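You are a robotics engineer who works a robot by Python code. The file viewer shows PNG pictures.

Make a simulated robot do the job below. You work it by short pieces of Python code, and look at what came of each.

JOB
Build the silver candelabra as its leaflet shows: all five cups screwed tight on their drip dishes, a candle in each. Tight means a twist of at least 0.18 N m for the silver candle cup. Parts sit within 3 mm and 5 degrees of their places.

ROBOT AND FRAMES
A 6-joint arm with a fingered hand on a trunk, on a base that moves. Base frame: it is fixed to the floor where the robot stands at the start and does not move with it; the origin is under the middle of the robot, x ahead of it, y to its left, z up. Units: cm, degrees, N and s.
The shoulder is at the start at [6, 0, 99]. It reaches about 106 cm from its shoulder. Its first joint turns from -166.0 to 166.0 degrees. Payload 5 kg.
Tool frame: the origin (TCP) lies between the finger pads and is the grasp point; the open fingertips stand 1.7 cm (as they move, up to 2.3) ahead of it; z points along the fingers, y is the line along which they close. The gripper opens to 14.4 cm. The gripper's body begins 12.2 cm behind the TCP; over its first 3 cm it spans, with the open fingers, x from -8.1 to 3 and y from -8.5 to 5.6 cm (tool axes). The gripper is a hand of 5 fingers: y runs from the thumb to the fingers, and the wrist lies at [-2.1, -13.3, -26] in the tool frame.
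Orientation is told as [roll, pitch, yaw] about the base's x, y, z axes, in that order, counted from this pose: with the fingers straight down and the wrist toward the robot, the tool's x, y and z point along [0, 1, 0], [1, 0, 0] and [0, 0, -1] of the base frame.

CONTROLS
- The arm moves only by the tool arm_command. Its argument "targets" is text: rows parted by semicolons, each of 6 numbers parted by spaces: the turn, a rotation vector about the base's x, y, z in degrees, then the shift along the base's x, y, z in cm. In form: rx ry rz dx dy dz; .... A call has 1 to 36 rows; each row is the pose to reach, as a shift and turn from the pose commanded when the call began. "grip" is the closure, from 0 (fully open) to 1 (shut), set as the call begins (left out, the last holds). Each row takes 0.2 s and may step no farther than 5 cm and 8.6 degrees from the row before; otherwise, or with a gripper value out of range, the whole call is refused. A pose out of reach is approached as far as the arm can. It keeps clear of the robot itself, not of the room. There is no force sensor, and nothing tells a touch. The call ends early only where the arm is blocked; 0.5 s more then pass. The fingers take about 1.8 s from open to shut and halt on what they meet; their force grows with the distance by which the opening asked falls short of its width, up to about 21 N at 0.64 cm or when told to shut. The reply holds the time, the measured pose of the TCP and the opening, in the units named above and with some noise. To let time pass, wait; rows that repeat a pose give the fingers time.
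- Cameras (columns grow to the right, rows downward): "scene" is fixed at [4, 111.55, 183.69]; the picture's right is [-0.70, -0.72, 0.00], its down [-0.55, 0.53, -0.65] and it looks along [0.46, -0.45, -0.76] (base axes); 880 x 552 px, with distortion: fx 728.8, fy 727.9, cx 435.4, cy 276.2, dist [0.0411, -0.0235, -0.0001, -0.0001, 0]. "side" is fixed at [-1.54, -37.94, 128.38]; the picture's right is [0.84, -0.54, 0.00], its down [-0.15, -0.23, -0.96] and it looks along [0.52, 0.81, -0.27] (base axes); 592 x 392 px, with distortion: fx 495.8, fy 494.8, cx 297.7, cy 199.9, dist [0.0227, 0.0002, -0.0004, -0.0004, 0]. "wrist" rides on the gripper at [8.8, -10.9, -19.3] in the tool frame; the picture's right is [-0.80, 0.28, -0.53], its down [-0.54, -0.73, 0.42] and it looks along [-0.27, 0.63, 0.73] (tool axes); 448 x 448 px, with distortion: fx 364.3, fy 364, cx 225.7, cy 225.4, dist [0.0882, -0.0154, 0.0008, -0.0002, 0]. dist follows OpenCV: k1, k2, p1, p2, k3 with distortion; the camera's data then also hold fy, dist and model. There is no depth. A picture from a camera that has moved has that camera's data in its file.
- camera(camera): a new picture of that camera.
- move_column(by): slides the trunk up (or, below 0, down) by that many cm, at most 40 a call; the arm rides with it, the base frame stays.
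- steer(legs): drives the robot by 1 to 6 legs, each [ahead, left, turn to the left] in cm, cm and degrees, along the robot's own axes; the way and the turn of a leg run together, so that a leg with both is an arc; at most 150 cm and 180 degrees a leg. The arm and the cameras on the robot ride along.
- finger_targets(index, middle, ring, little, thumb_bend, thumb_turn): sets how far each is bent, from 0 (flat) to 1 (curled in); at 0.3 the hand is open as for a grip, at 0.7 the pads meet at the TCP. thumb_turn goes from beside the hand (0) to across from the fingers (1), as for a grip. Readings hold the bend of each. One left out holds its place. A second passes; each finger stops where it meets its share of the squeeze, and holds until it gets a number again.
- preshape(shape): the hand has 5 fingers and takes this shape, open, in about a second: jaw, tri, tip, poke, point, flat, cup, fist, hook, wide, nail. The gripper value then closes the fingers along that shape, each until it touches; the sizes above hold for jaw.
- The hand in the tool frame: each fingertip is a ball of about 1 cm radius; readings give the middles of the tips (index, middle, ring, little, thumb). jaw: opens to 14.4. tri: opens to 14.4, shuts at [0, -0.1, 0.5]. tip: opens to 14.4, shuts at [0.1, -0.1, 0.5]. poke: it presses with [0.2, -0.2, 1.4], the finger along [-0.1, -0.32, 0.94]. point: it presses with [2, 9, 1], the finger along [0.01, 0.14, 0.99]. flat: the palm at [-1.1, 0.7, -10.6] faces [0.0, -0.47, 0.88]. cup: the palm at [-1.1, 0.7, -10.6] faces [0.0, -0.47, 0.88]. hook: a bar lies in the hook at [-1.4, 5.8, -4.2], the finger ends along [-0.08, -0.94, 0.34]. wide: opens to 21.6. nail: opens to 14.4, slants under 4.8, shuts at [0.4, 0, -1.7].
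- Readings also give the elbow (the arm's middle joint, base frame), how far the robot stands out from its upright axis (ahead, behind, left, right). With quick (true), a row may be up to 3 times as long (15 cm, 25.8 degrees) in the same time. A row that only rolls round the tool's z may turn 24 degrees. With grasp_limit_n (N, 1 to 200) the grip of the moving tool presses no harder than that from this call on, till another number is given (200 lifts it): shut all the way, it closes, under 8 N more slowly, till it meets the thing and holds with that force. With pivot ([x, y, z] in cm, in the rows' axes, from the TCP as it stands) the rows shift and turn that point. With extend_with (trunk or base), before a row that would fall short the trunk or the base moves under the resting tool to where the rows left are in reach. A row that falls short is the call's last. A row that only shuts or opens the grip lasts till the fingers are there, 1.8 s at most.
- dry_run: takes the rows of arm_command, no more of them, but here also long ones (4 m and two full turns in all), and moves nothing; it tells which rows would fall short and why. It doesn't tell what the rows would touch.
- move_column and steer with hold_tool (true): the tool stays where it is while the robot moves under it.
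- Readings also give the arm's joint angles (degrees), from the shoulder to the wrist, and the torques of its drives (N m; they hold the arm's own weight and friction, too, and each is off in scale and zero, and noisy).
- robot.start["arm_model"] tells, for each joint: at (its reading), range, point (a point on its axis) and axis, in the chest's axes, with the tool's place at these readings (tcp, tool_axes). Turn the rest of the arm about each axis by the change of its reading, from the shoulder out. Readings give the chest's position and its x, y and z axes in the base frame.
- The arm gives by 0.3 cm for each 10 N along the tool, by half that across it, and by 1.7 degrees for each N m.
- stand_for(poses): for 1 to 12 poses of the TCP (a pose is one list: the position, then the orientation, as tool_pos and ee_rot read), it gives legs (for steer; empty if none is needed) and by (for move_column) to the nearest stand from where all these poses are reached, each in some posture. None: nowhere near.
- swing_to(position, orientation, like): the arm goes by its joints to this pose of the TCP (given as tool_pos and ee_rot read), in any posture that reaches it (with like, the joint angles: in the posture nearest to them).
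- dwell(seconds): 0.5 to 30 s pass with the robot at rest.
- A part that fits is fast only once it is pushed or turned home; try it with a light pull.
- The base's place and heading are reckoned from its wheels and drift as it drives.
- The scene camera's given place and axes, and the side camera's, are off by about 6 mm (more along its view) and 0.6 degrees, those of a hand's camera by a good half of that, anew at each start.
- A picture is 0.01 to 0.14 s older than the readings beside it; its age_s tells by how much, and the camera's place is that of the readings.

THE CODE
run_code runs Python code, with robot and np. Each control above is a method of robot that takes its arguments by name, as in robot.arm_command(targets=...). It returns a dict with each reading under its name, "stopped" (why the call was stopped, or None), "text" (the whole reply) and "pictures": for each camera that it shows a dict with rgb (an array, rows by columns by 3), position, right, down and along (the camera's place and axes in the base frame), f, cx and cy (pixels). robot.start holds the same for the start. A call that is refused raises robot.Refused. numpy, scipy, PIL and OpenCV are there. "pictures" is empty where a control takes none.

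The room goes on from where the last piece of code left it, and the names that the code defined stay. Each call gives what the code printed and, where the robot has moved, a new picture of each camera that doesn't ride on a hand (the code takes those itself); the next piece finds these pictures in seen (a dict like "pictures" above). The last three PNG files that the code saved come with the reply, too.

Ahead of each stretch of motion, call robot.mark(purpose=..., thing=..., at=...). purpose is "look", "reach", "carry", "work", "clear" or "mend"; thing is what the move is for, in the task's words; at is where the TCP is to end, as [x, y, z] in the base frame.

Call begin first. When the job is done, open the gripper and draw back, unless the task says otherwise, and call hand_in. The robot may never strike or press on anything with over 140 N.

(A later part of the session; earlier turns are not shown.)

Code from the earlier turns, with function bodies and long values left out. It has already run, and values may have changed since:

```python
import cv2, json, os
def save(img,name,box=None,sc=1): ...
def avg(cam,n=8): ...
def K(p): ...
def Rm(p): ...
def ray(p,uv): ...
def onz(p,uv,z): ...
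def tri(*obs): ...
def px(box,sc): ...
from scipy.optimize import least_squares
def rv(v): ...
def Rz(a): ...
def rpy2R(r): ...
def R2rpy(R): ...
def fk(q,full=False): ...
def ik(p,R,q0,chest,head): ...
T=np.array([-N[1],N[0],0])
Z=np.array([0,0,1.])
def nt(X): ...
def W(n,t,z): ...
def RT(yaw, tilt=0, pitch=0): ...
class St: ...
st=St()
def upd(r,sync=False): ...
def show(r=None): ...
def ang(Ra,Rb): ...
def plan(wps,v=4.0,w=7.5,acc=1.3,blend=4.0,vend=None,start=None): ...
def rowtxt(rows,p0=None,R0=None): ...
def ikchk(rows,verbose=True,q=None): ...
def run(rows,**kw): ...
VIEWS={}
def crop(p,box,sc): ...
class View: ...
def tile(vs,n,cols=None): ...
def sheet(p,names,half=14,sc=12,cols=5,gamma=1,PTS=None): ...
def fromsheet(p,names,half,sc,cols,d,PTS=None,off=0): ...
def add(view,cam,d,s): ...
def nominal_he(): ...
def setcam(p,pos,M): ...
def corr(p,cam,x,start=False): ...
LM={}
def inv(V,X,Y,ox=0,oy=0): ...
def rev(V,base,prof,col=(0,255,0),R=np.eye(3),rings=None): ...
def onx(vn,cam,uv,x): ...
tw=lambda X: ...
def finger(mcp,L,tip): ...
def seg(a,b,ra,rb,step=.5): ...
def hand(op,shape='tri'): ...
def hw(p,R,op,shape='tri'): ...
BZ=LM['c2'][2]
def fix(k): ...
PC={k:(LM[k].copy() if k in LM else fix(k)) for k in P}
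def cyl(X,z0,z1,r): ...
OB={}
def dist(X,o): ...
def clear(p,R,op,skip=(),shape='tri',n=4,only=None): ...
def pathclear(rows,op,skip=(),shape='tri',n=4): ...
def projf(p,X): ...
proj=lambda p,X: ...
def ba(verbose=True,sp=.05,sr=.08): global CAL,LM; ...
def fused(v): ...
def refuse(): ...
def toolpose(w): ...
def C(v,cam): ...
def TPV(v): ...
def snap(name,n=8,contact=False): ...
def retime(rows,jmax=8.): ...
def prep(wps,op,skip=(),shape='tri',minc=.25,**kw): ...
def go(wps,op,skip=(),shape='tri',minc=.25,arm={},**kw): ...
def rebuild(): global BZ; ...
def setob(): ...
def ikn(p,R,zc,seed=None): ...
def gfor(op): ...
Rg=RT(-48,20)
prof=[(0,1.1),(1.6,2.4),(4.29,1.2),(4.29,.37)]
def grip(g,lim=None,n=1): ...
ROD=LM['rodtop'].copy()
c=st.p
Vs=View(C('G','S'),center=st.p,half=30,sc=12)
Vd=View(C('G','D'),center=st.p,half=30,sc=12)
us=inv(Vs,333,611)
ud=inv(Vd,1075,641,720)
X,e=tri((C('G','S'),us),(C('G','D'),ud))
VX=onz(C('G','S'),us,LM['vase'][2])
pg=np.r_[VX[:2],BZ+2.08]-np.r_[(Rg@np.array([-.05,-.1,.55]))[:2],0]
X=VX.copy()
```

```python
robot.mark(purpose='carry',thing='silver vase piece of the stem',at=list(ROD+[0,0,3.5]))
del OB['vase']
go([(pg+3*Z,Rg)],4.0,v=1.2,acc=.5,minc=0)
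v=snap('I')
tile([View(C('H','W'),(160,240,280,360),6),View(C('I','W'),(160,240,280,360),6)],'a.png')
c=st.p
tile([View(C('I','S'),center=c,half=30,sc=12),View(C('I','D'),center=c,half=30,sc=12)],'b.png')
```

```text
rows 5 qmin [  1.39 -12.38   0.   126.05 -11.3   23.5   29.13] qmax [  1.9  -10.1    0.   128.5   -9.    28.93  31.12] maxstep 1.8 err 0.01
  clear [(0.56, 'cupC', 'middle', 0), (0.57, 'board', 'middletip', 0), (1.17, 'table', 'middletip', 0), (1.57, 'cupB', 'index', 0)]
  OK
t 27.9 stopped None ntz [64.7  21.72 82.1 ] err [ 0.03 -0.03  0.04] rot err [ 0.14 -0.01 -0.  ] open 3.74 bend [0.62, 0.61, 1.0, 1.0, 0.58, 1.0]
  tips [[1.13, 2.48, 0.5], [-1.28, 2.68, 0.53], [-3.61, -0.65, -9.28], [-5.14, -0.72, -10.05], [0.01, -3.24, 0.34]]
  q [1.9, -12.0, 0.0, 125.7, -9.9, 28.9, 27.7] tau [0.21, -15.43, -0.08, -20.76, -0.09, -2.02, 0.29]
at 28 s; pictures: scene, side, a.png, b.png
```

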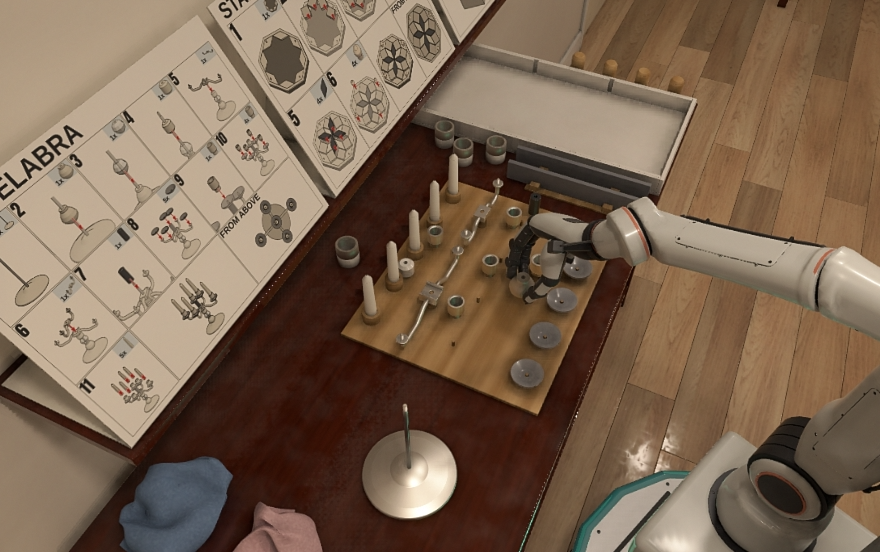

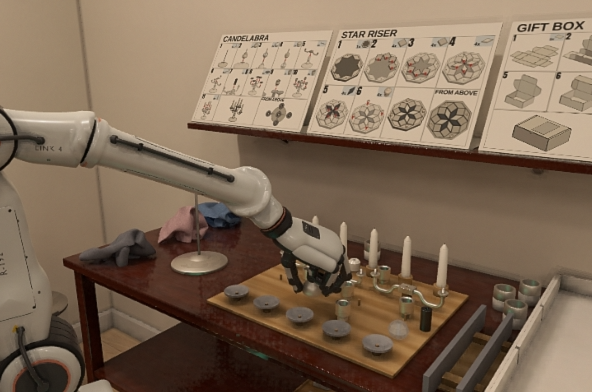

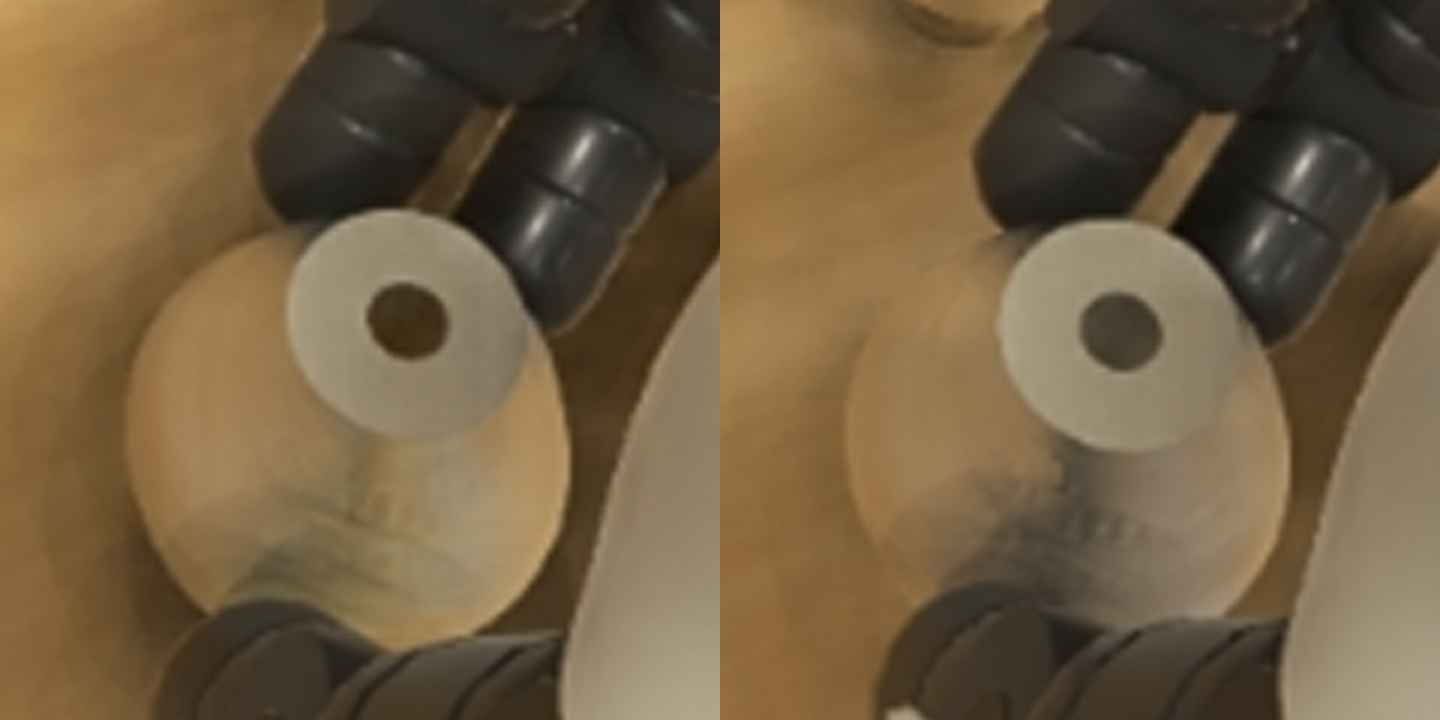

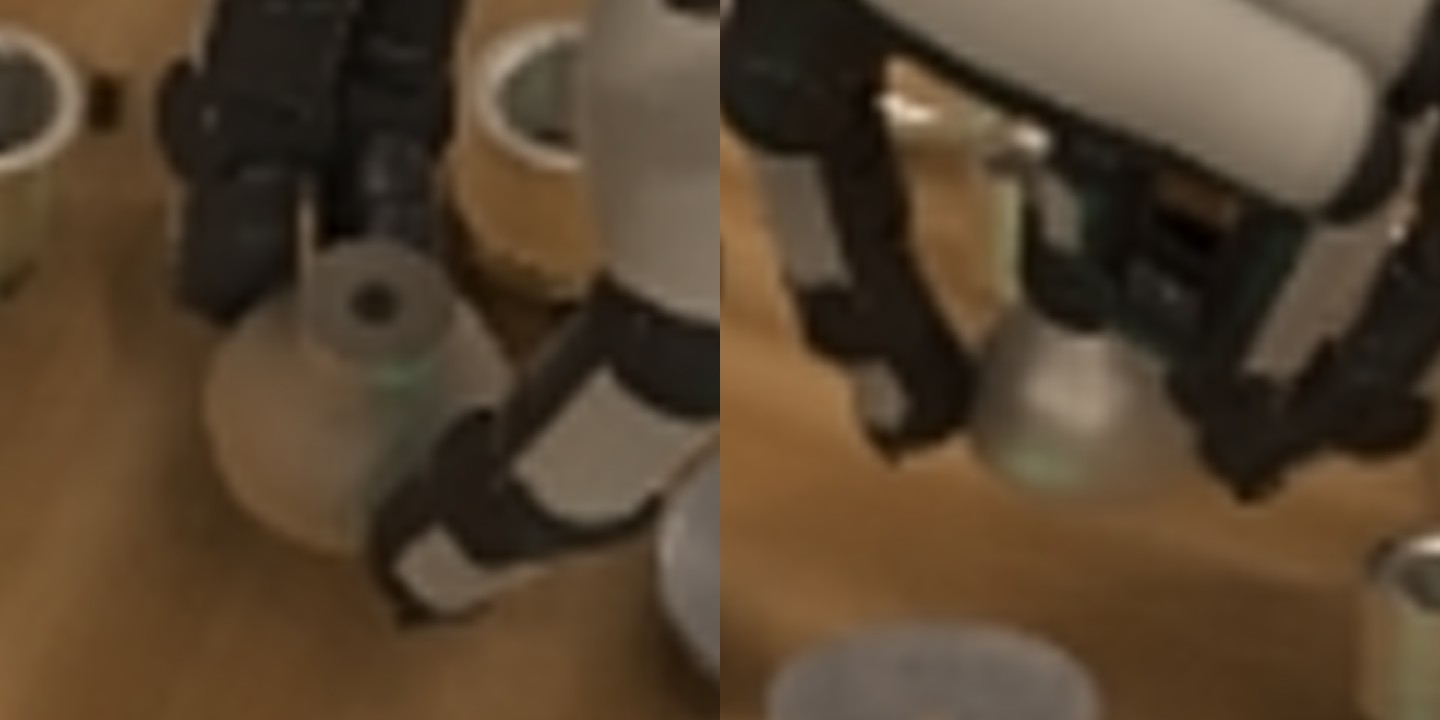

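```python
tp,R=TPV('H'); Xh=onz(C('H','W'),inv(View(C('H','W'),(160,240,280,360),6),408,321),LM['vase'][2]); print(nt(Xh),nt(VX))
hb=(np.r_[Xh[:2],BZ]-tp)@R; print('vase bottom in tool',hb, 'axis',Z@R)
OB['rod']=[cyl(ROD,BZ,ROD[2],.35),cyl(ROD,BZ-1,BZ+.9,7.5),cyl(ROD,BZ-1,BZ+1.8,2.5)]
Rp=RT(0,20); ph=ROD+1.0*Z-Rp@hb
robot.mark(purpose='carry',thing='silver vase piece of the stem',at=list(ph))
go([(W(65,28,92),RT(-40,20)),(W(66.5,52,103.5),RT(-5,20)),(ph+1.2*Z,Rp,2.),(ph,Rp,1.)],3.8,v=3.2,acc=.7,blend=6)
v=snap('J')
tile([View(C('I','W'),(160,240,280,360),6),View(C('J','W'),(160,240,280,360),6)],'a.png')
c=ROD+1.5*Z
tile([View(C('J','S'),center=c,half=36,sc=11),View(C('J','D'),center=c,half=22,sc=18)],'b.png')
```

```text
[64.76 21.95 81.26] [64.71 21.92 81.26]
vase bottom in tool [-0.62 -0.14  2.03] axis [ 0.34 -0.   -0.94]
rows 21 qmin [-38.15 -17.85   0.    91.12 -11.89  28.9    1.34] qmax [  1.9   -5.06   0.   125.7   -9.09  64.21  28.55] maxstep 4.2 err 0.01
  clear [(2.11, 'cupC', 'middle', 0), (2.71, 'rod', 'middletip', 20), (2.87, 'cupB', 'index', 0), (3.71, 'board', 'middletip', 0)]
  OK
t 33.0 stopped None ntz [ 67.56  61.   100.62] err [ 0.13 -0.1  -0.14] rot err [ 0.4 -0.2  0. ] open 3.65 bend [0.62, 0.61, 1.0, 1.0, 0.58, 1.0]
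  tips [[1.13, 2.48, 0.5], [-1.29, 2.52, 0.54], [-3.61, -0.65, -9.28], [-5.14, -0.72, -10.05], [-0.14, -3.25, 0.47]]
  q [-37.3, -5.4, 0.0, 93.2, -9.8, 59.6, 6.2] tau [0.95, -18.89, -0.18, -21.12, 0.44, -1.83, 0.22]
at 33 s; pictures: scene, side, a.png, b.png
```

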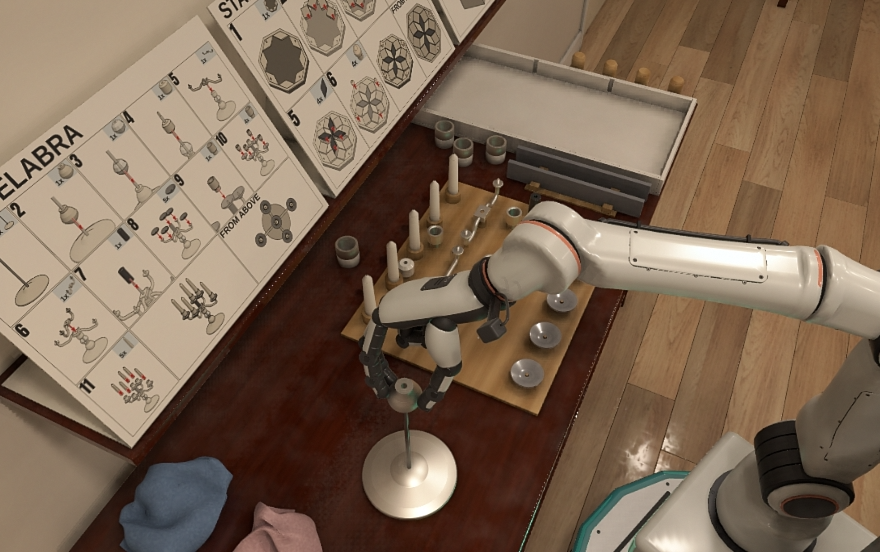

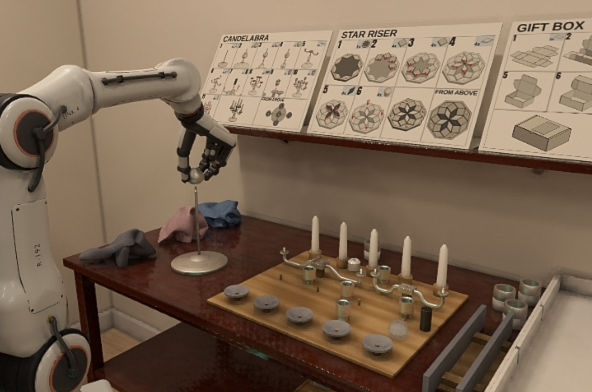

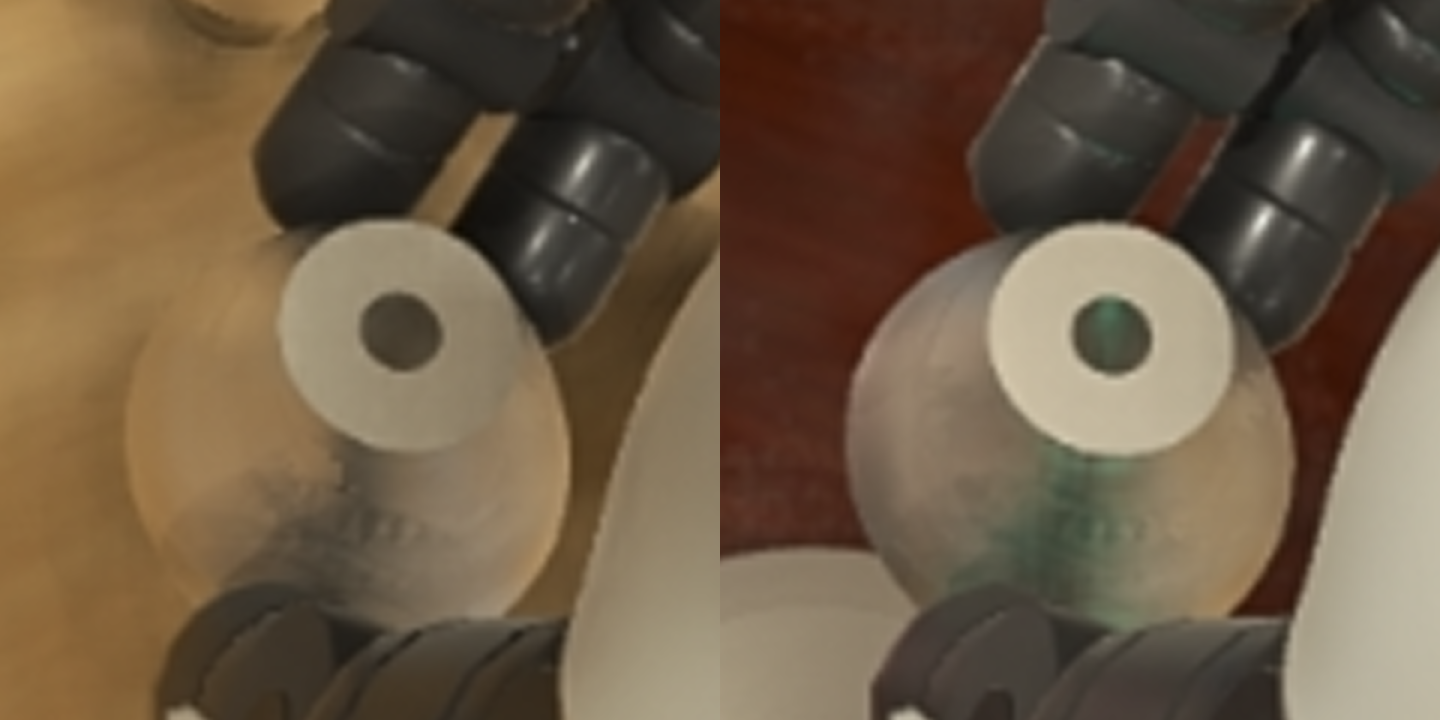

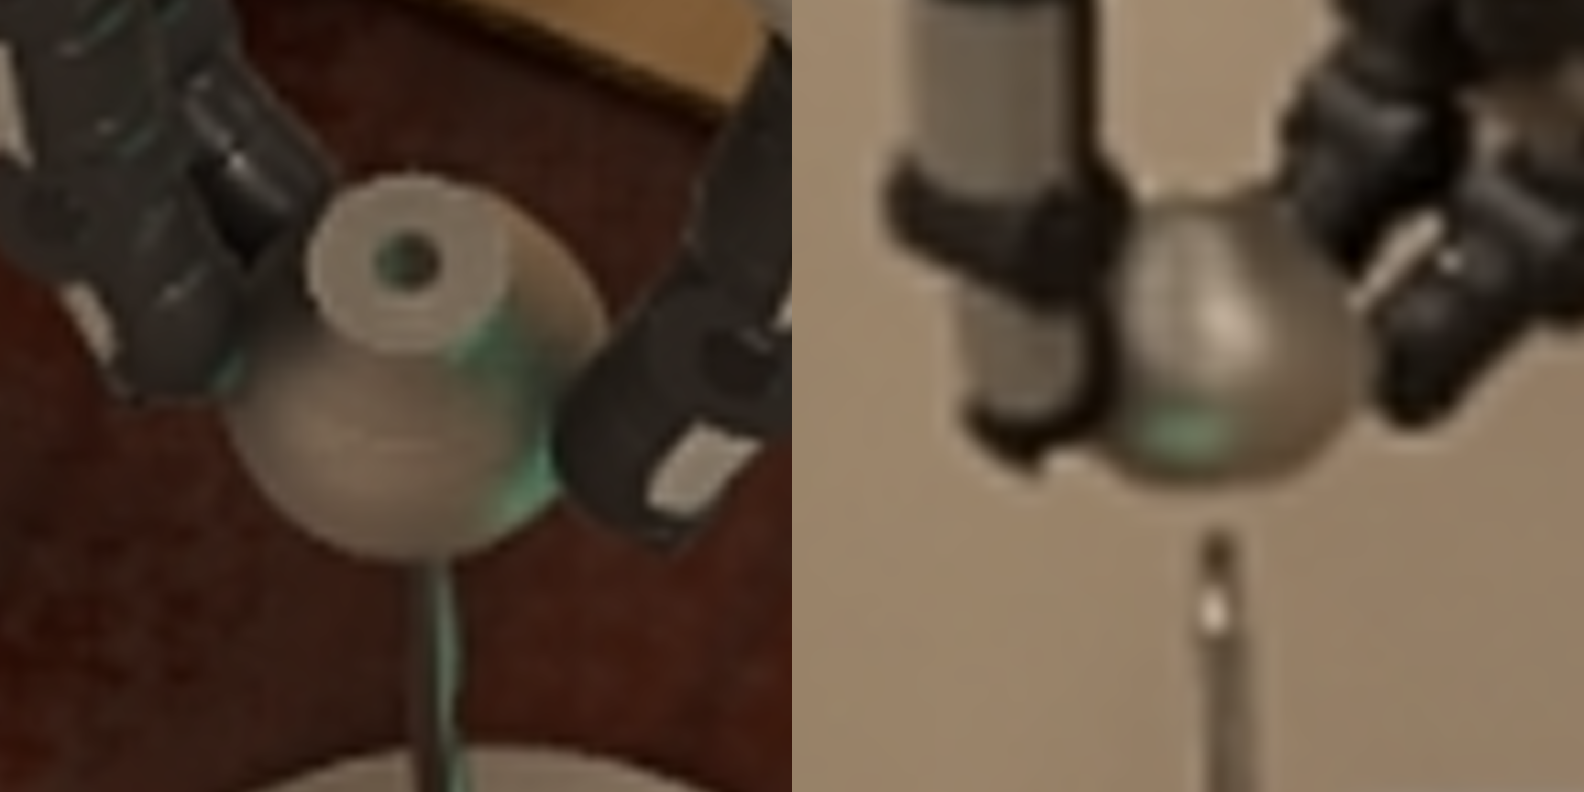

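```python
from scipy.ndimage import map_coordinates, gaussian_filter, spline_filter
from scipy.spatial import ConvexHull
def imf(p):
    if '_sp' not in p['store']: p['store']['_sp']=[spline_filter(gaussian_filter(p['rgbf'][...,c].astype(float),.4),3) for c in range(3)]
    return p['store']['_sp']
for v in VIEWS.values():
    for c in'WSD': v[c].setdefault('store',{})
_avg=avg
def avg(cam,n=8):
    q=_avg(cam,n); q['store']={}; return q
def edges(p,uv,nr,s,pol=None):
    ds=np.arange(-s-.5,s+.5001,.25); sp=imf(p); tg=np.c_[-nr[:,1],nr[:,0]]; prof=0
    for o in(-.6,0,.6):
        q=uv[:,None]+nr[:,None]*ds[None,:,None]+o*tg[:,None]
        prof=prof+np.stack([map_coordinates(c,[q[...,1],q[...,0]],order=3,prefilter=False,mode='nearest') for c in sp],-1)/3
    g3=(prof[:,2:]-prof[:,:-2])*2; g=np.linalg.norm(g3,axis=2); d=ds[1:-1]
    if pol is not None: g=np.where((g3.sum(2)*np.array(pol).reshape(-1,1))>=0,g,0)
    mx=(g[:,1:-1]>g[:,:-2])&(g[:,1:-1]>=g[:,2:]); sc=np.where(mx,np.sqrt(g[:,1:-1])*np.exp(-.5*(d[1:-1]/(s*.9))**2),0)
    i=sc.argmax(1)+1; k=np.arange(len(uv)); a_,b_,c_=g[k,i-1],g[k,i],g[k,i+1]
    off=d[i]+.25*np.clip(.5*(a_-c_)/np.minimum(a_-2*b_+c_,-1e-6),-1,1)
    h,w=p['rgb'].shape[:2]; ins=(uv[:,0]>3)&(uv[:,0]<w-4)&(uv[:,1]>3)&(uv[:,1]<h-4)
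    return off,np.where((sc.max(1)>0)&ins,np.clip((b_-3)/18,0,1),0)
def occl(p,X,sph,m=.12):
    if sph is None or len(sph)==0: return np.zeros(len(X),bool)
    o=p['position']; d=X-o; L=np.linalg.norm(d,axis=1); d=d/L[:,None]; c=sph[:,:3]-o; t=d@c.T
    dd=np.sqrt(np.maximum((c*c).sum(1)[None]-t*t,0))
    return ((dd<sph[None,:,3]+m)&(t<L[:,None]+.3)).any(1)
def handsph(vn,shape=None):
    v=VIEWS[vn]; tp,R=TPV(vn); t=np.array(v['r']['fingertips']); shape=shape or v['r']['shape']
    H,l=hand(round(t[0][1]-t[4][1]-2.14,1),shape); H=H[(l!='cam')&(l!='wrist')&(l!='palm')].copy(); H2,l2=hand(5,shape)
    return np.c_[tp+H[:,:3]@R.T,H[:,3]],np.c_[tp+H2[np.isin(l2,['cam','wrist','palm'])][:,:3]@R.T,H2[np.isin(l2,['cam','wrist','palm'])][:,3]]
def ringpts(z,r,n,a0=0,a1=2*np.pi):
    t=np.linspace(a0,a1,n,endpoint=False); return np.c_[r*np.cos(t),r*np.sin(t),np.full(n,z)],np.c_[-np.sin(t),np.cos(t),np.zeros(n)]
def modelpts(m,p,B,R):
    """returns local points, 2D normals, polarity"""
    Ls=[];Ns=[];Po=[]; pxcm=p['f']/np.linalg.norm(B-p['position']); cl=(p['position']-B)@R
    for c in m.get('circles',[]):
        z,r,mode=c[:3]; L,tg=ringpts(z,r,int(np.clip(2*np.pi*r*pxcm/1.2,12,150)))
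        if mode in('near','far'):
            f=(L[:,:2]@cl[:2])/r/np.linalg.norm(cl[:2]); k=f>.15 if mode=='near' else f<-.15; L,tg=L[k],tg[k]
        uv=projf(p,B+L@R.T); t=projf(p,B+(L+.01*tg)@R.T)-uv; n=np.c_[t[:,1],-t[:,0]]; n/=np.linalg.norm(n,axis=1)[:,None]
        n*=np.sign(((uv-projf(p,B+R[:,2]*z))*n).sum(1))[:,None]
        Ls.append(L);Ns.append(n);Po.append(np.full(len(L),c[3] if len(c)>3 else 0))
    for hl in m.get('hulls',[]):
        pr=np.array(hl['prof'],float); L=np.vstack([ringpts(z,r,72)[0] for z,r in pr]); uv=projf(p,B+L@R.T); hv=ConvexHull(uv).vertices
        lp=np.r_[hv,hv[:1]]; sl=np.r_[0,np.cumsum(np.linalg.norm(np.diff(uv[lp],axis=0),axis=1))]; s=np.linspace(0,sl[-1],int(np.clip(sl[-1]/1.2,16,200)),endpoint=False)
        LL=np.c_[[np.interp(s,sl,L[lp][:,k]) for k in range(3)]].T; j=np.clip(np.searchsorted(sl,s,'right')-1,0,len(hv)-1); t=uv[lp][j+1]-uv[lp][j]; n=np.c_[t[:,1],-t[:,0]]; n/=np.linalg.norm(n,axis=1)[:,None]+1e-9
        z0,z1=hl.get('keep',(-99,99)); k=(LL[:,2]>=z0)&(LL[:,2]<=z1)
        for cv in hl.get('cover',[]):
            poly=cv2.convexHull(projf(p,B+np.vstack([ringpts(z,r,36)[0] for z,r in cv])@R.T).astype(np.float32)); u=projf(p,B+LL@R.T)
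            k&=np.array([cv2.pointPolygonTest(poly,(float(x),float(y)),True)<-1.2 for x,y in u])
        Ls.append(LL[k]);Ns.append(n[k]);Po.append(np.zeros(k.sum()))
    for A_,B_ in m.get('lines',[]):
        A_,B_=np.array(A_,float),np.array(B_,float); uv=projf(p,B+np.array([A_,B_])@R.T); t=uv[1]-uv[0]; nn=int(np.linalg.norm(t)/1.2)+2; u=np.linspace(.1,.9,nn)[:,None]
        Ls.append(A_*(1-u)+B_*u); Ns.append(np.tile(np.array([t[1],-t[0]])/np.linalg.norm(t),(nn,1))); Po.append(np.zeros(nn))
    return np.vstack(Ls),np.vstack(Ns),np.concatenate(Po)
def fit(m,cams,B0,R0=np.eye(3),sp=(.3,.3,.3),sr=(3,3,.001),search=(3,2,1.5,1.2),occ=True,draw='a.png',extra=None,mask=None,size=520,span=None,gamma=.8,quiet=False):
    """cams: list of (view,cam). returns B,R"""
    cs=[C(vn,c) for vn,c in cams]; sph=[]
    for vn,c in cams:
        if not occ: s_=np.zeros((0,4))
        else: f_,p_=handsph(vn); s_=f_ if c=='W' else np.vstack([f_,p_])
        sph.append(s_ if extra is None else np.vstack([s_,extra]))
    x=np.zeros(6+len(cs)); B0=np.array(B0,float)
    for s in search:
        B=B0+x[:3]; R=rv(x[3:6])@R0; D=[]
        for j,(p,sp_) in enumerate(zip(cs,sph)):
            L,n,po=modelpts(m,p,B,R); X=B+L@R.T; k=~occl(p,X,sp_)
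            if mask is not None: k&=mask(cams[j],L,projf(p,X))
            L,n,po,X=L[k],n[k],po[k],X[k]; uv=projf(p,X)
            off,w=edges(p,uv,n,s*(1.5 if cams[j][1]=='W' else .8),po); D.append((L,n,uv+n*off[:,None],w))
        def res(y):
            B=B0+y[:3]; R=rv(y[3:6])@R0
            r=[w*(((projf(p,B+L@R.T)-e)*n).sum(1)+y[6+j])/(.9 if cams[j][1]=='W' else .6) for j,(p,(L,n,e,w)) in enumerate(zip(cs,D))]
            return np.r_[np.concatenate(r),y[:3]/sp,y[3:6]/sr,y[6:]/.15]
        so=least_squares(res,x,loss='soft_l1',f_scale=.5); x=so.x
    B=B0+x[:3]; R=rv(x[3:6])@R0; sd=np.sqrt(np.diag(np.linalg.inv(so.jac.T@so.jac)))
    if not quiet: print('fit ntz',nt(B),'axis(n,t deg)',np.degrees(nt(R[:,2])[:2]),'yaw',round(x[5],2),'sd',sd[:6],'bias',x[6:],'npts',[round(d[3].sum()) for d in D])
    if draw:
        vs=[]
        for p,(L,n,e,w) in zip(cs,D):
            La=modelpts(m,p,B,R)[0]; uv=projf(p,B+La@R.T); c=(uv.max(0)+uv.min(0))/2; h=int((uv.max(0)-uv.min(0)).max()*(span or .7))+3
            V=View(p,center=c,half=h,sc=size/2/h,gamma=gamma); V.dots(B+La@R.T,(0,255,0),1)
            for q,ww in zip(V.f(e),w):
                if ww>.2: cv2.circle(V.im,tuple(int(t) for t in np.round(q*16)),16,(255,0,0),-1,cv2.LINE_AA,4)
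            vs.append(V)
        if draw is True: fit.vs=vs
        else: tile(vs,draw,min(3,len(vs)))
    return B,R
vp=[(0,1.25),(.3,1.75),(.7,2.15),(1.1,2.35),(1.5,2.42),(1.9,2.36),(2.4,2.15),(2.9,1.8),(3.4,1.35)]
M={'vase':dict(circles=[(4.28,1.21,'all'),(4.28,.39,'all',1)],hulls=[dict(prof=vp,keep=(0,3.2),cover=[[(3.5,1.2),(4.28,1.21)]])])}
B,R_=fit(M['vase'],[('B','W'),('drv','S'),('drv','D')],np.r_[LM['vase'][:2],BZ],sr=(.01,.01,.001),draw='a.png',occ=True)
tp,R=TPV('J'); Bv,Rv=fit(M['vase'],[('J','W'),('J','S'),('J','D')],tp+R@hb,draw='b.png')
M['rod']=dict(hulls=[dict(prof=[(-18.5,.34),(-1.8,.34)],keep=(-18.2,-2.1))])
Br,Rr=fit(M['rod'],[('A','W'),('drv','S'),('drv','D')],ROD,sp=(.3,.3,.001),sr=(.3,.3,.001),draw='c.png',span=.55)
print('rod',nt(ROD))
```

```text
fit ntz [68.31 27.04 77.05] axis(n,t deg) [0. 0.] yaw -0.0 sd [0.02 0.01 0.03 0.01 0.01 0.  ] bias [-0.2  -0.31 -0.29] npts [126, 90, 59]
fit ntz [67.42 61.   98.42] axis(n,t deg) [-2.64  3.11] yaw 0.0 sd [0.02 0.01 0.03 0.21 0.33 0.  ] bias [-0.21 -0.19 -0.05] npts [239, 109, 43]
fit ntz [67.34 61.25 97.64] axis(n,t deg) [0.34 0.08] yaw 0.0 sd [0.05 0.02 0.   0.15 0.26 0.  ] bias [-0.28 -0.08 -0.14] npts [116, 74, 88]
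rod [67.29 61.21 97.64]
at 33 s; pictures: a.png, b.png, c.png
```

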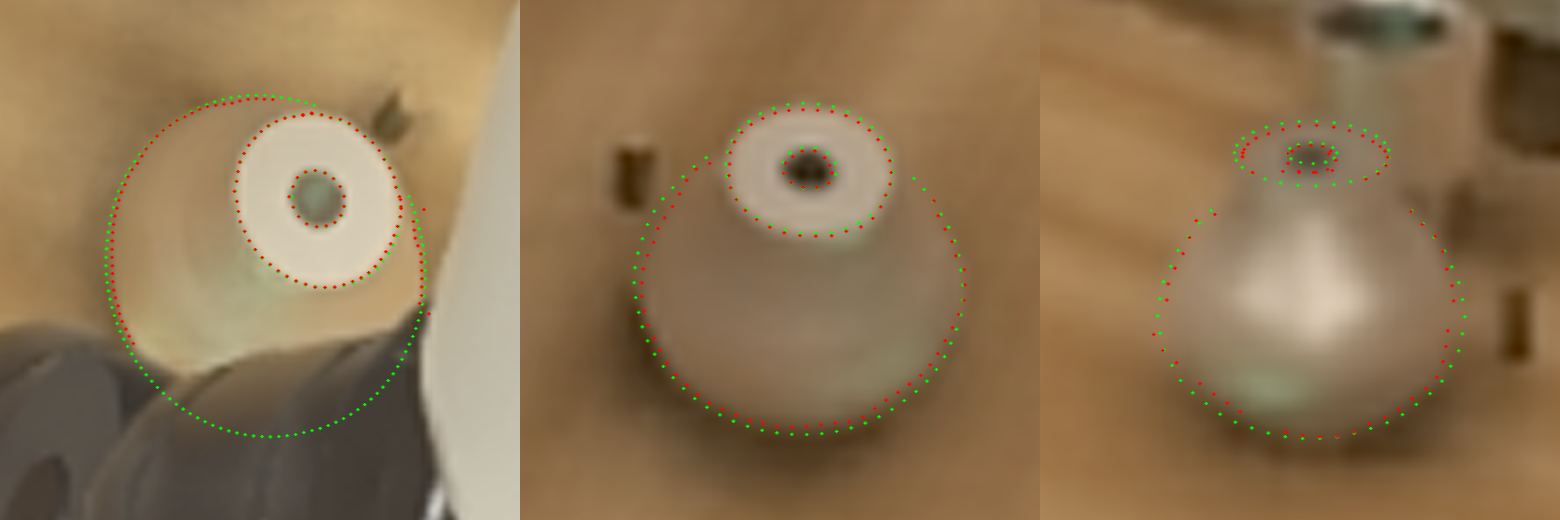

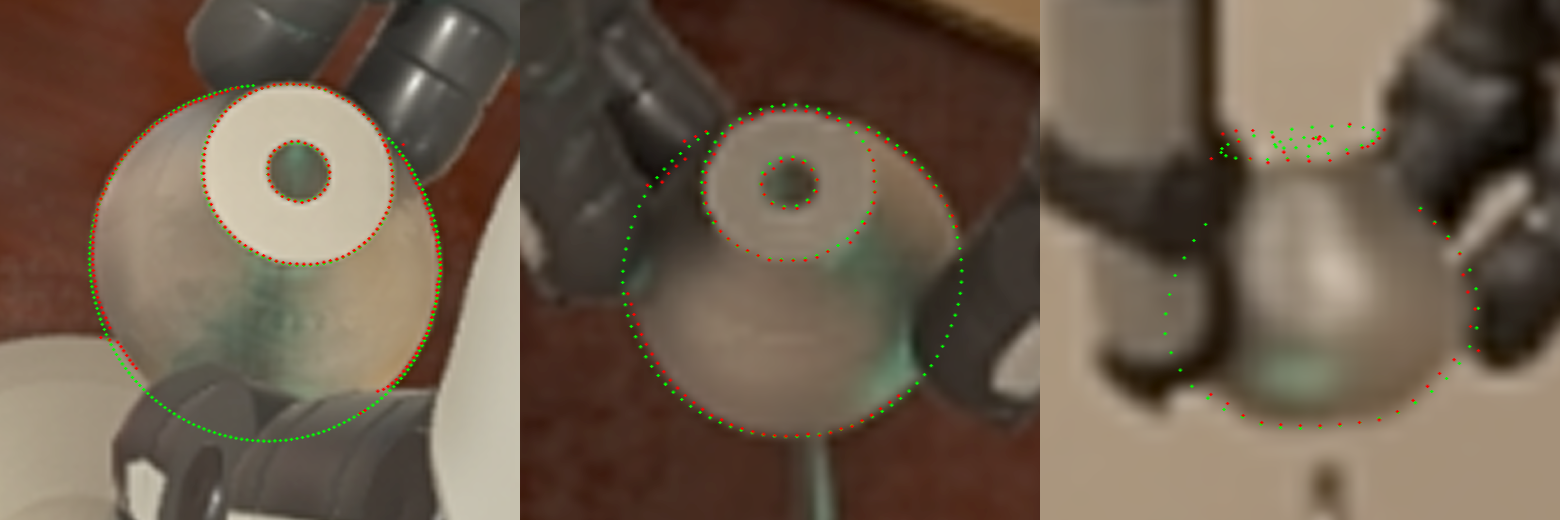

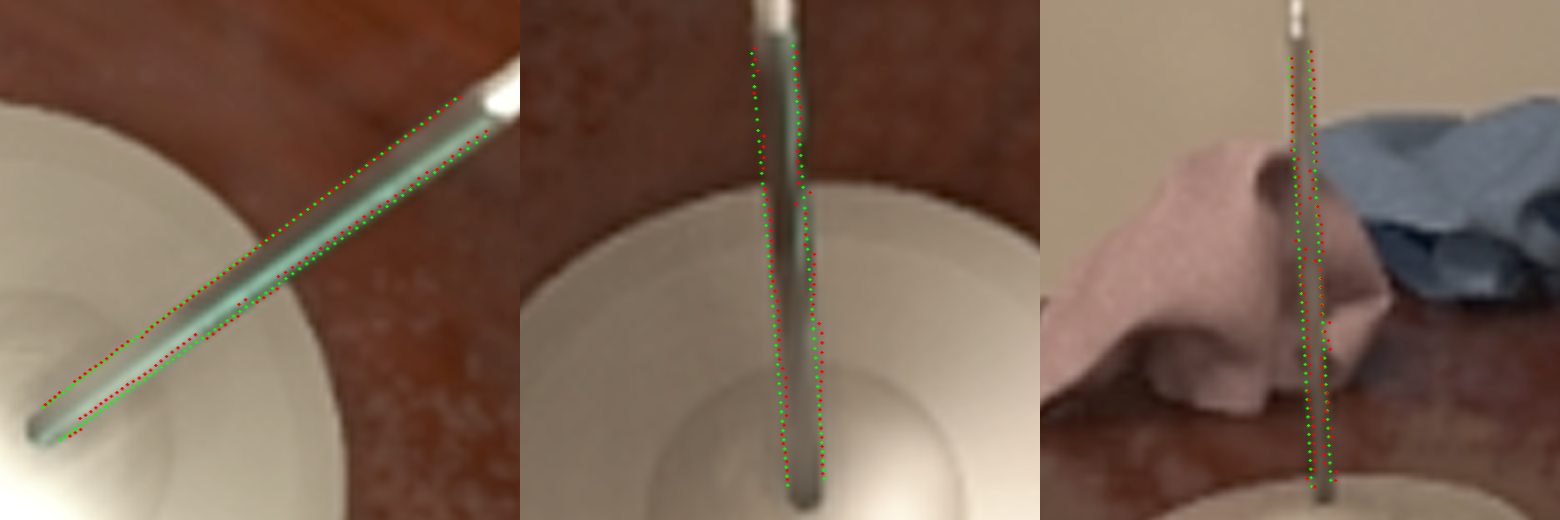

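```python
M['vase']['hulls'][0]['prof']=[(z,r-.04) for z,r in vp]
fit(M['vase'],[('H','W'),('H','S')],np.r_[Xh[:2],BZ+.05],draw=None)
Bv,Rv=fit(M['vase'],[('J','W'),('J','S'),('J','D')],Bv,Rv,draw=None)
fit(M['vase'],[('J','S'),('J','D')],Bv,Rv,draw=None)
ROD=W(67.31,61.23,97.64)
def upright(Rpart):
    a_=Rpart[:,2]; ax=np.cross(a_,Z); s_=np.linalg.norm(ax); return rv(ax/s_*np.degrees(np.arcsin(s_))) if s_>1e-9 else np.eye(3)
def target(B,Q,Bdes):
    """commanded pose that turns the part by Q and brings its point B to Bdes"""
    return Bdes+Q@(st.pc-B),Q@st.Rc
Q=upright(Rv)
p1,R1=target(Bv,Q,ROD+.45*Z); p2,_=target(Bv,Q,ROD-1.5*Z)
print(nt(p1-st.pc),nt(p2))
robot.mark(purpose='carry',thing='silver vase piece of the stem',at=list(p2-17.3*Z))
go([(p1,R1,1.0),(p2,R1,.35)],3.7,blend=.1,v=.5,w=1.5,acc=.5,minc=0)
v=snap('K',contact=True)
B2,R2=fit(M['vase'],[('K','W'),('K','S'),('K','D')],ROD-1.5*Z,draw='a.png',span=.9)
```

```text
fit ntz [64.77 21.91 77.01] axis(n,t deg) [-0.2  0.6] yaw -0.0 sd [0.03 0.02 0.07 0.26 0.31 0.  ] bias [-0.14 -0.2 ] npts [236, 77]
fit ntz [67.41 61.01 98.44] axis(n,t deg) [-2.72  3.12] yaw 0.0 sd [0.02 0.01 0.03 0.22 0.29 0.  ] bias [-0.02 -0.07  0.04] npts [238, 107, 43]
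fit ntz [67.4  60.93 98.29] axis(n,t deg) [-2.51  3.6 ] yaw -0.0 sd [0.04 0.03 0.04 0.48 0.58 0.  ] bias [-0.09 -0.38] npts [109, 48]
[ 0.01  0.1  -0.35] [67.43 61.19 98.45]
rows 8 qmin [-37.34  -5.4    0.    92.38  -9.8   58.41   4.56] qmax [-36.04  -4.17   0.    95.38  -4.92  61.44   6.22] maxstep 2.5 err 0.0
  clear [(1.57, 'rod', 'thumbtip', 7), (12.55, 'shelf', 'middle', 0), (20.01, 'table', 'middletip', 7), (24.22, 'k1', 'little', 7)]
  OK
t 35.0 stopped None ntz [67.45 61.03 98.49] err [ 0.02 -0.17  0.04] rot err [0.17 0.07 0.02] open 3.65 bend [0.62, 0.61, 1.0, 1.0, 0.58, 1.0]
  tips [[1.13, 2.48, 0.5], [-1.29, 2.52, 0.54], [-3.61, -0.65, -9.28], [-5.14, -0.72, -10.05], [-0.14, -3.25, 0.47]]
  q [-35.3, -4.5, 0.0, 95.4, -4.1, 58.6, 3.7] tau [0.67, -19.08, -0.02, -21.5, 0.54, -1.49, 0.29]
fit ntz [67.28 61.1  96.1 ] axis(n,t deg) [-0.01  0.18] yaw 0.0 sd [0.02 0.01 0.02 0.22 0.28 0.  ] bias [ 0.01 -0.09 -0.05] npts [240, 101, 55]
at 35 s; pictures: scene, side, a.png
```

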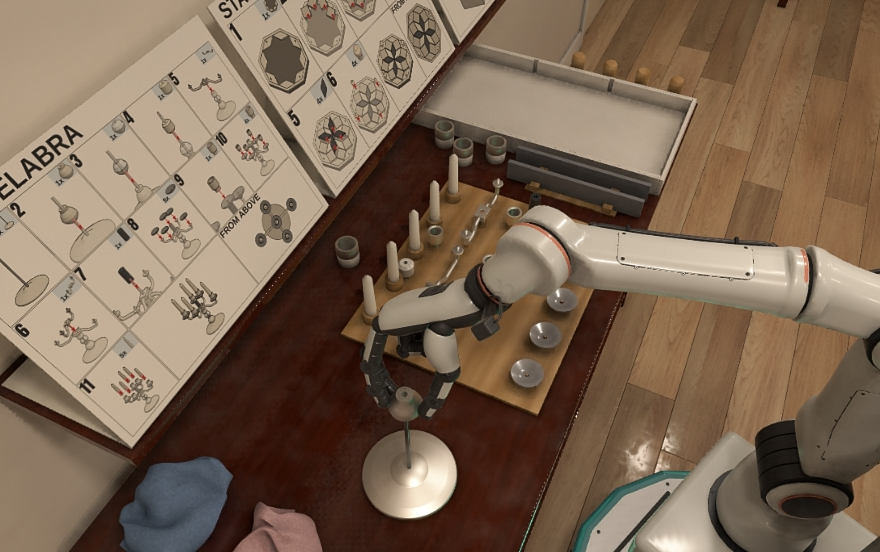

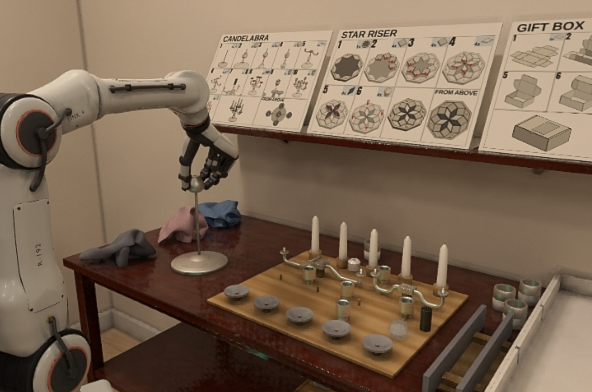

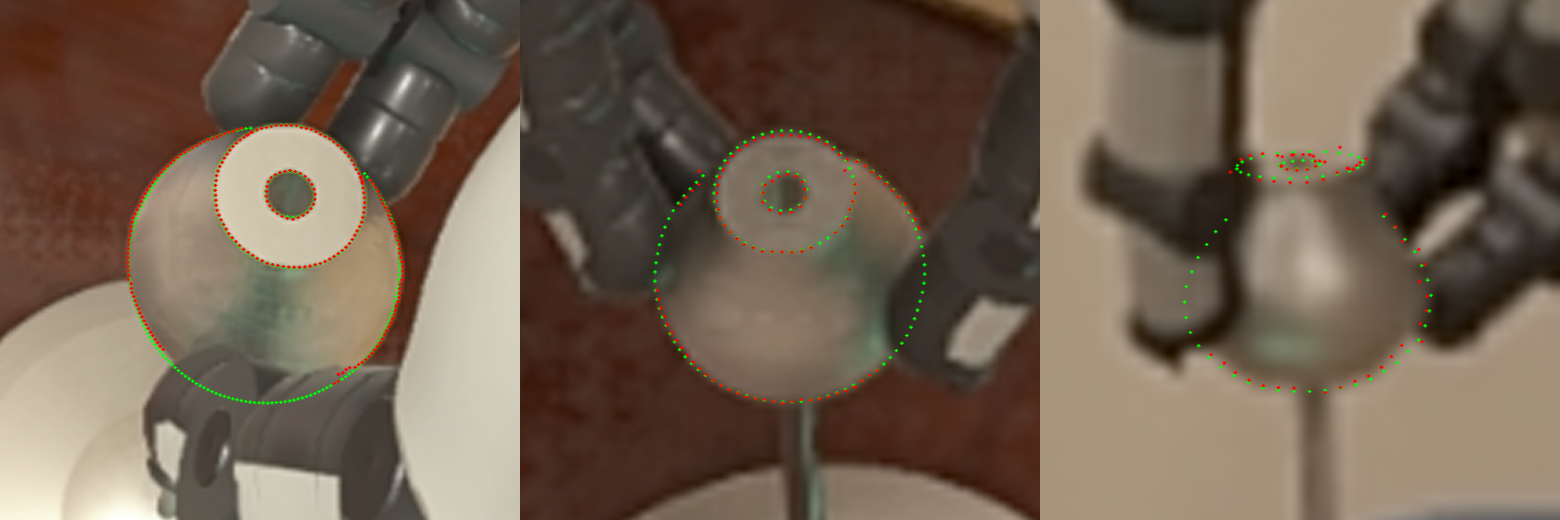

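```python
p3=st.pc+(78.92-B2[2])*Z+.04*T
go([(p3+1.0*Z,st.Rc,1.8),(p3,st.Rc,.4)],3.7,blend=.1,acc=.6,minc=0)
v=snap('L',contact=True)
B3,R3=fit(M['vase'],[('L','W'),('L','S'),('L','D')],np.r_[ROD[:2],78.92],draw='a.png',span=1.2)
PC['ball']=fix('ball'); print(nt(PC['ball']))
tile([View(C('drv','S'),center=PC['ball'],half=16,sc=20).dots(PC['ball']).ball(PC['ball'],1.85),View(C('drv','D'),center=PC['ball'],half=16,sc=20).dots(PC['ball']).ball(PC['ball'],1.85),View(C('drv','S'),center=PC['ball'],half=16,sc=20),View(C('drv','D'),center=PC['ball'],half=16,sc=20)],'b.png',2)
```

```text
rows 14 qmin [-36.06  -4.67   0.    95.4   -4.54  30.83   2.95] qmax [-35.3   -0.84   0.   115.82  10.61  58.6    5.45] maxstep 2.8 err 0.01
  clear [(0.56, 'rod', 'middletip', 13), (2.83, 'table', 'middletip', 13), (10.89, 'board', 'little', 13), (13.27, 'shelf', 'middle', 0)]
  OK
t 38.0 stopped None ntz [67.42 61.12 81.32] err [-0.01 -0.11  0.05] rot err [0.17 0.07 0.02] open 3.66 bend [0.62, 0.61, 1.0, 1.0, 0.6, 1.0]
  tips [[1.13, 2.48, 0.5], [-1.17, 2.74, 0.52], [-3.61, -0.65, -9.28], [-5.14, -0.72, -10.05], [-0.14, -3.25, 0.47]]
  q [-35.5, -0.8, 0.0, 115.6, 11.7, 31.3, 1.4] tau [-0.81, -19.49, -0.04, -19.82, 0.96, -1.16, 0.26]
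fit ntz [67.28 61.23 79.16] axis(n,t deg) [-0.64  0.09] yaw 0.0 sd [0.02 0.01 0.03 0.23 0.3  0.  ] bias [-0.25 -0.12 -0.03] npts [204, 84, 47]
[64.97  1.71 78.67]
at 38 s; pictures: scene, side, a.png, b.png
```

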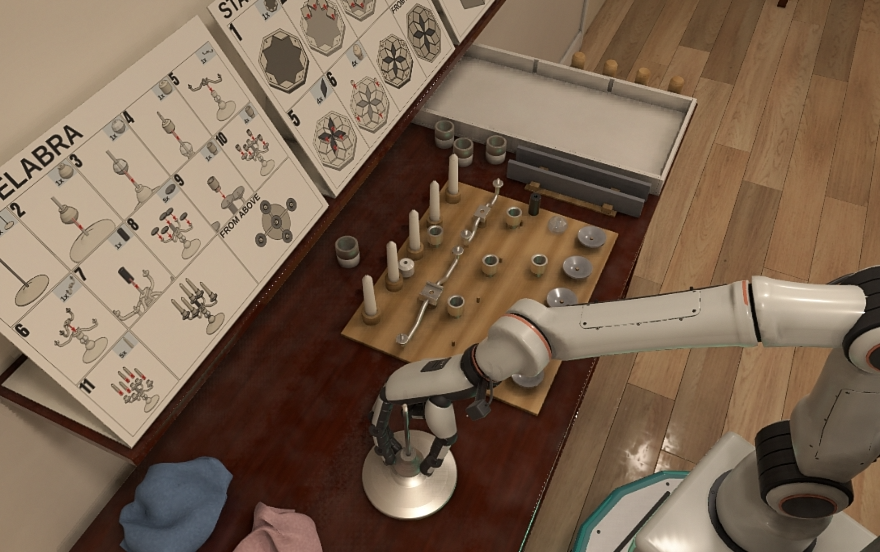

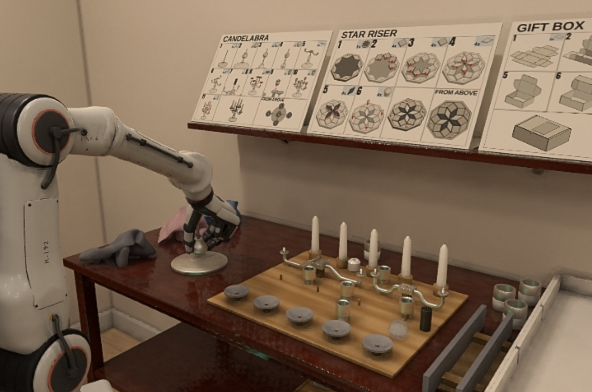

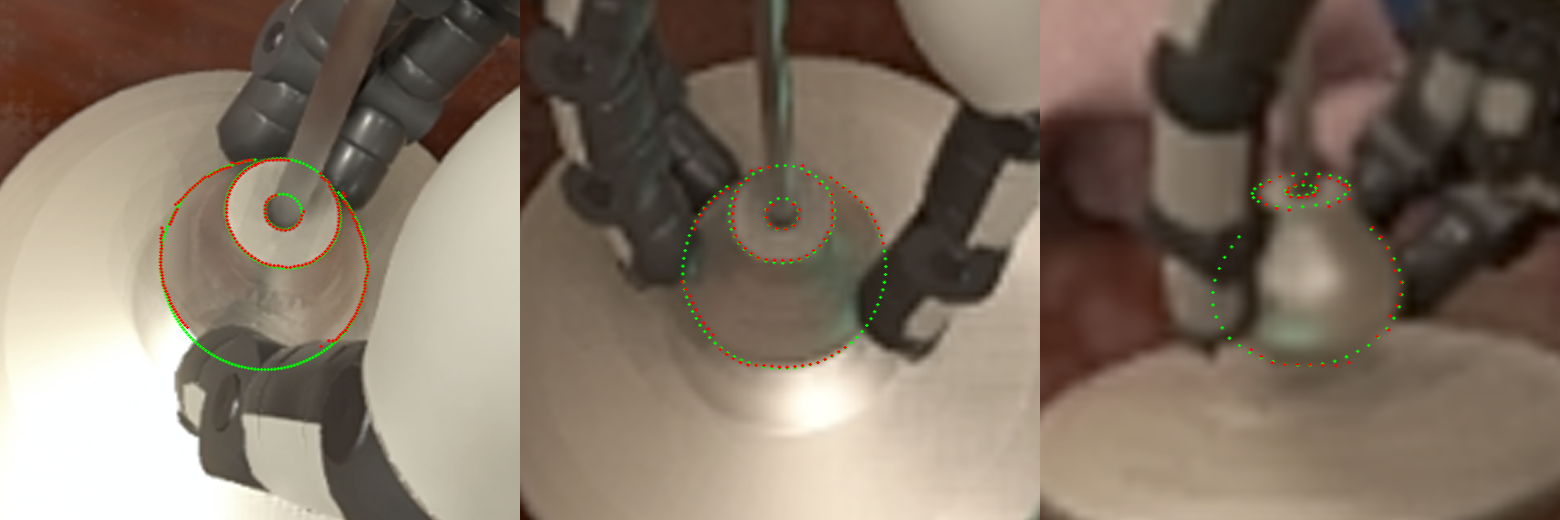

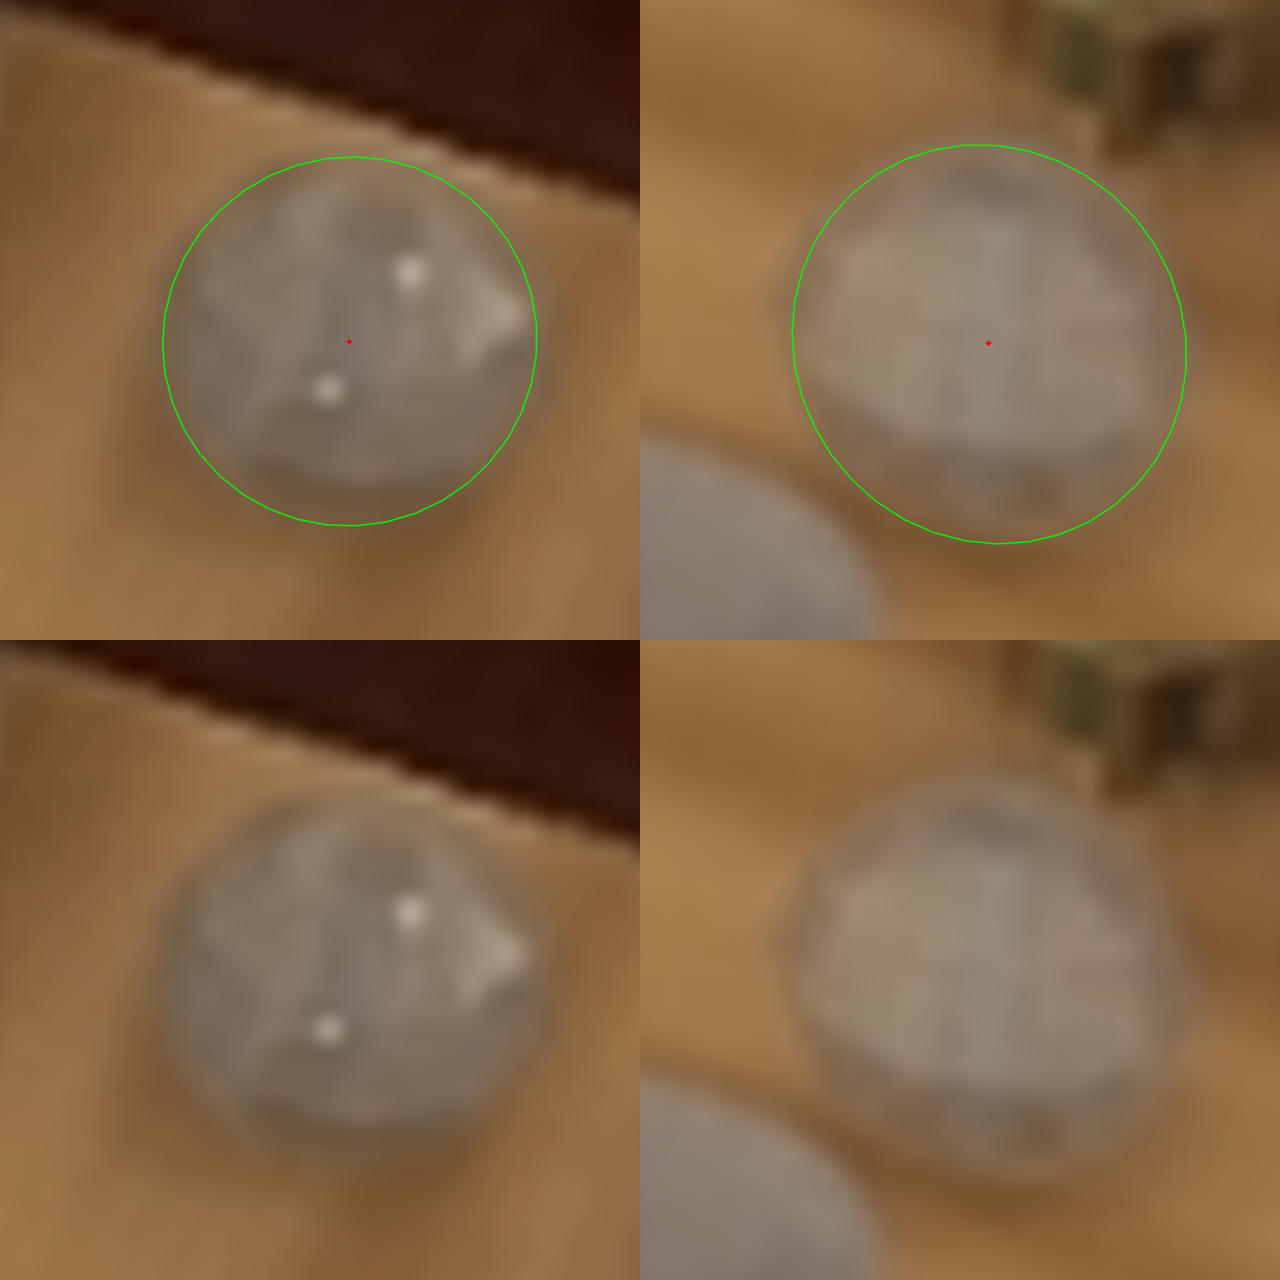

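```python
Sx,Dx=C('drv','S'),C('drv','D')
print('plate1 far top',tri((Sx,(508.5,160.5)),(Dx,(484,305))),'near top',tri((Sx,(644,201)),(Dx,(425,374))))
X1=tri((Sx,(508.5,160.5)),(Dx,(484,305)))[0]; X2=tri((Sx,(644,201)),(Dx,(425,374)))[0]; print(nt(X1),nt(X2))
X3=onz(Sx,(516,146),X1[2]); X4=onz(Sx,(650,184),X1[2]); print(nt(X3),nt(X4),nt(onz(Sx,(525,188),BZ)),nt(onz(Sx,(615,212),BZ)))
print('tray',nt(tri((Sx,(658,182)),(Dx,(512,360)))[0]), 'cups',[nt(onz(Sx,u,BZ+4.5)) for u in((444,127),(463,146),(495,143),(346,245))])
bp=[(0,.9),(.45,1.5),(1.05,1.85),(1.7,2.0),(2.35,1.85),(2.95,1.5),(3.4,.9)]
M['ball']=dict(hulls=[dict(prof=bp)])
Bb,_=fit(M['ball'],[('drv','S'),('drv','D')],np.r_[PC['ball'][:2],BZ],sr=(.01,.01,.001),draw='a.png')
```

```text
plate1 far top (array([78.76, 18.33, 81.12]), [array([-0. , -0.2]), array([-0.1,  0.1])]) near top (array([51.36,  8.11, 81.38]), [array([-0.1, -0.4]), array([-0.4,  0.3])])
[80.33 -9.29 81.12] [51.09 -9.68 81.38]
[ 80.69 -14.35  81.12] [ 51.37 -15.31  81.12] [75.28 -7.17 76.98] [55.89 -8.65 76.98]
tray [ 52.25 -18.82  84.02] cups [array([ 97.36, -12.88,  81.48]), array([90.83, -8.87, 81.48]), array([ 85.02, -12.85,  81.48]), array([98.5 , 27.44, 81.48])]
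fit ntz [64.94  1.72 77.06] axis(n,t deg) [-0.  0.] yaw -0.0 sd [0.04 0.04 0.04 0.01 0.01 0.  ] bias [-0.06 -0.14] npts [30, 39]
at 38 s; pictures: a.png
```

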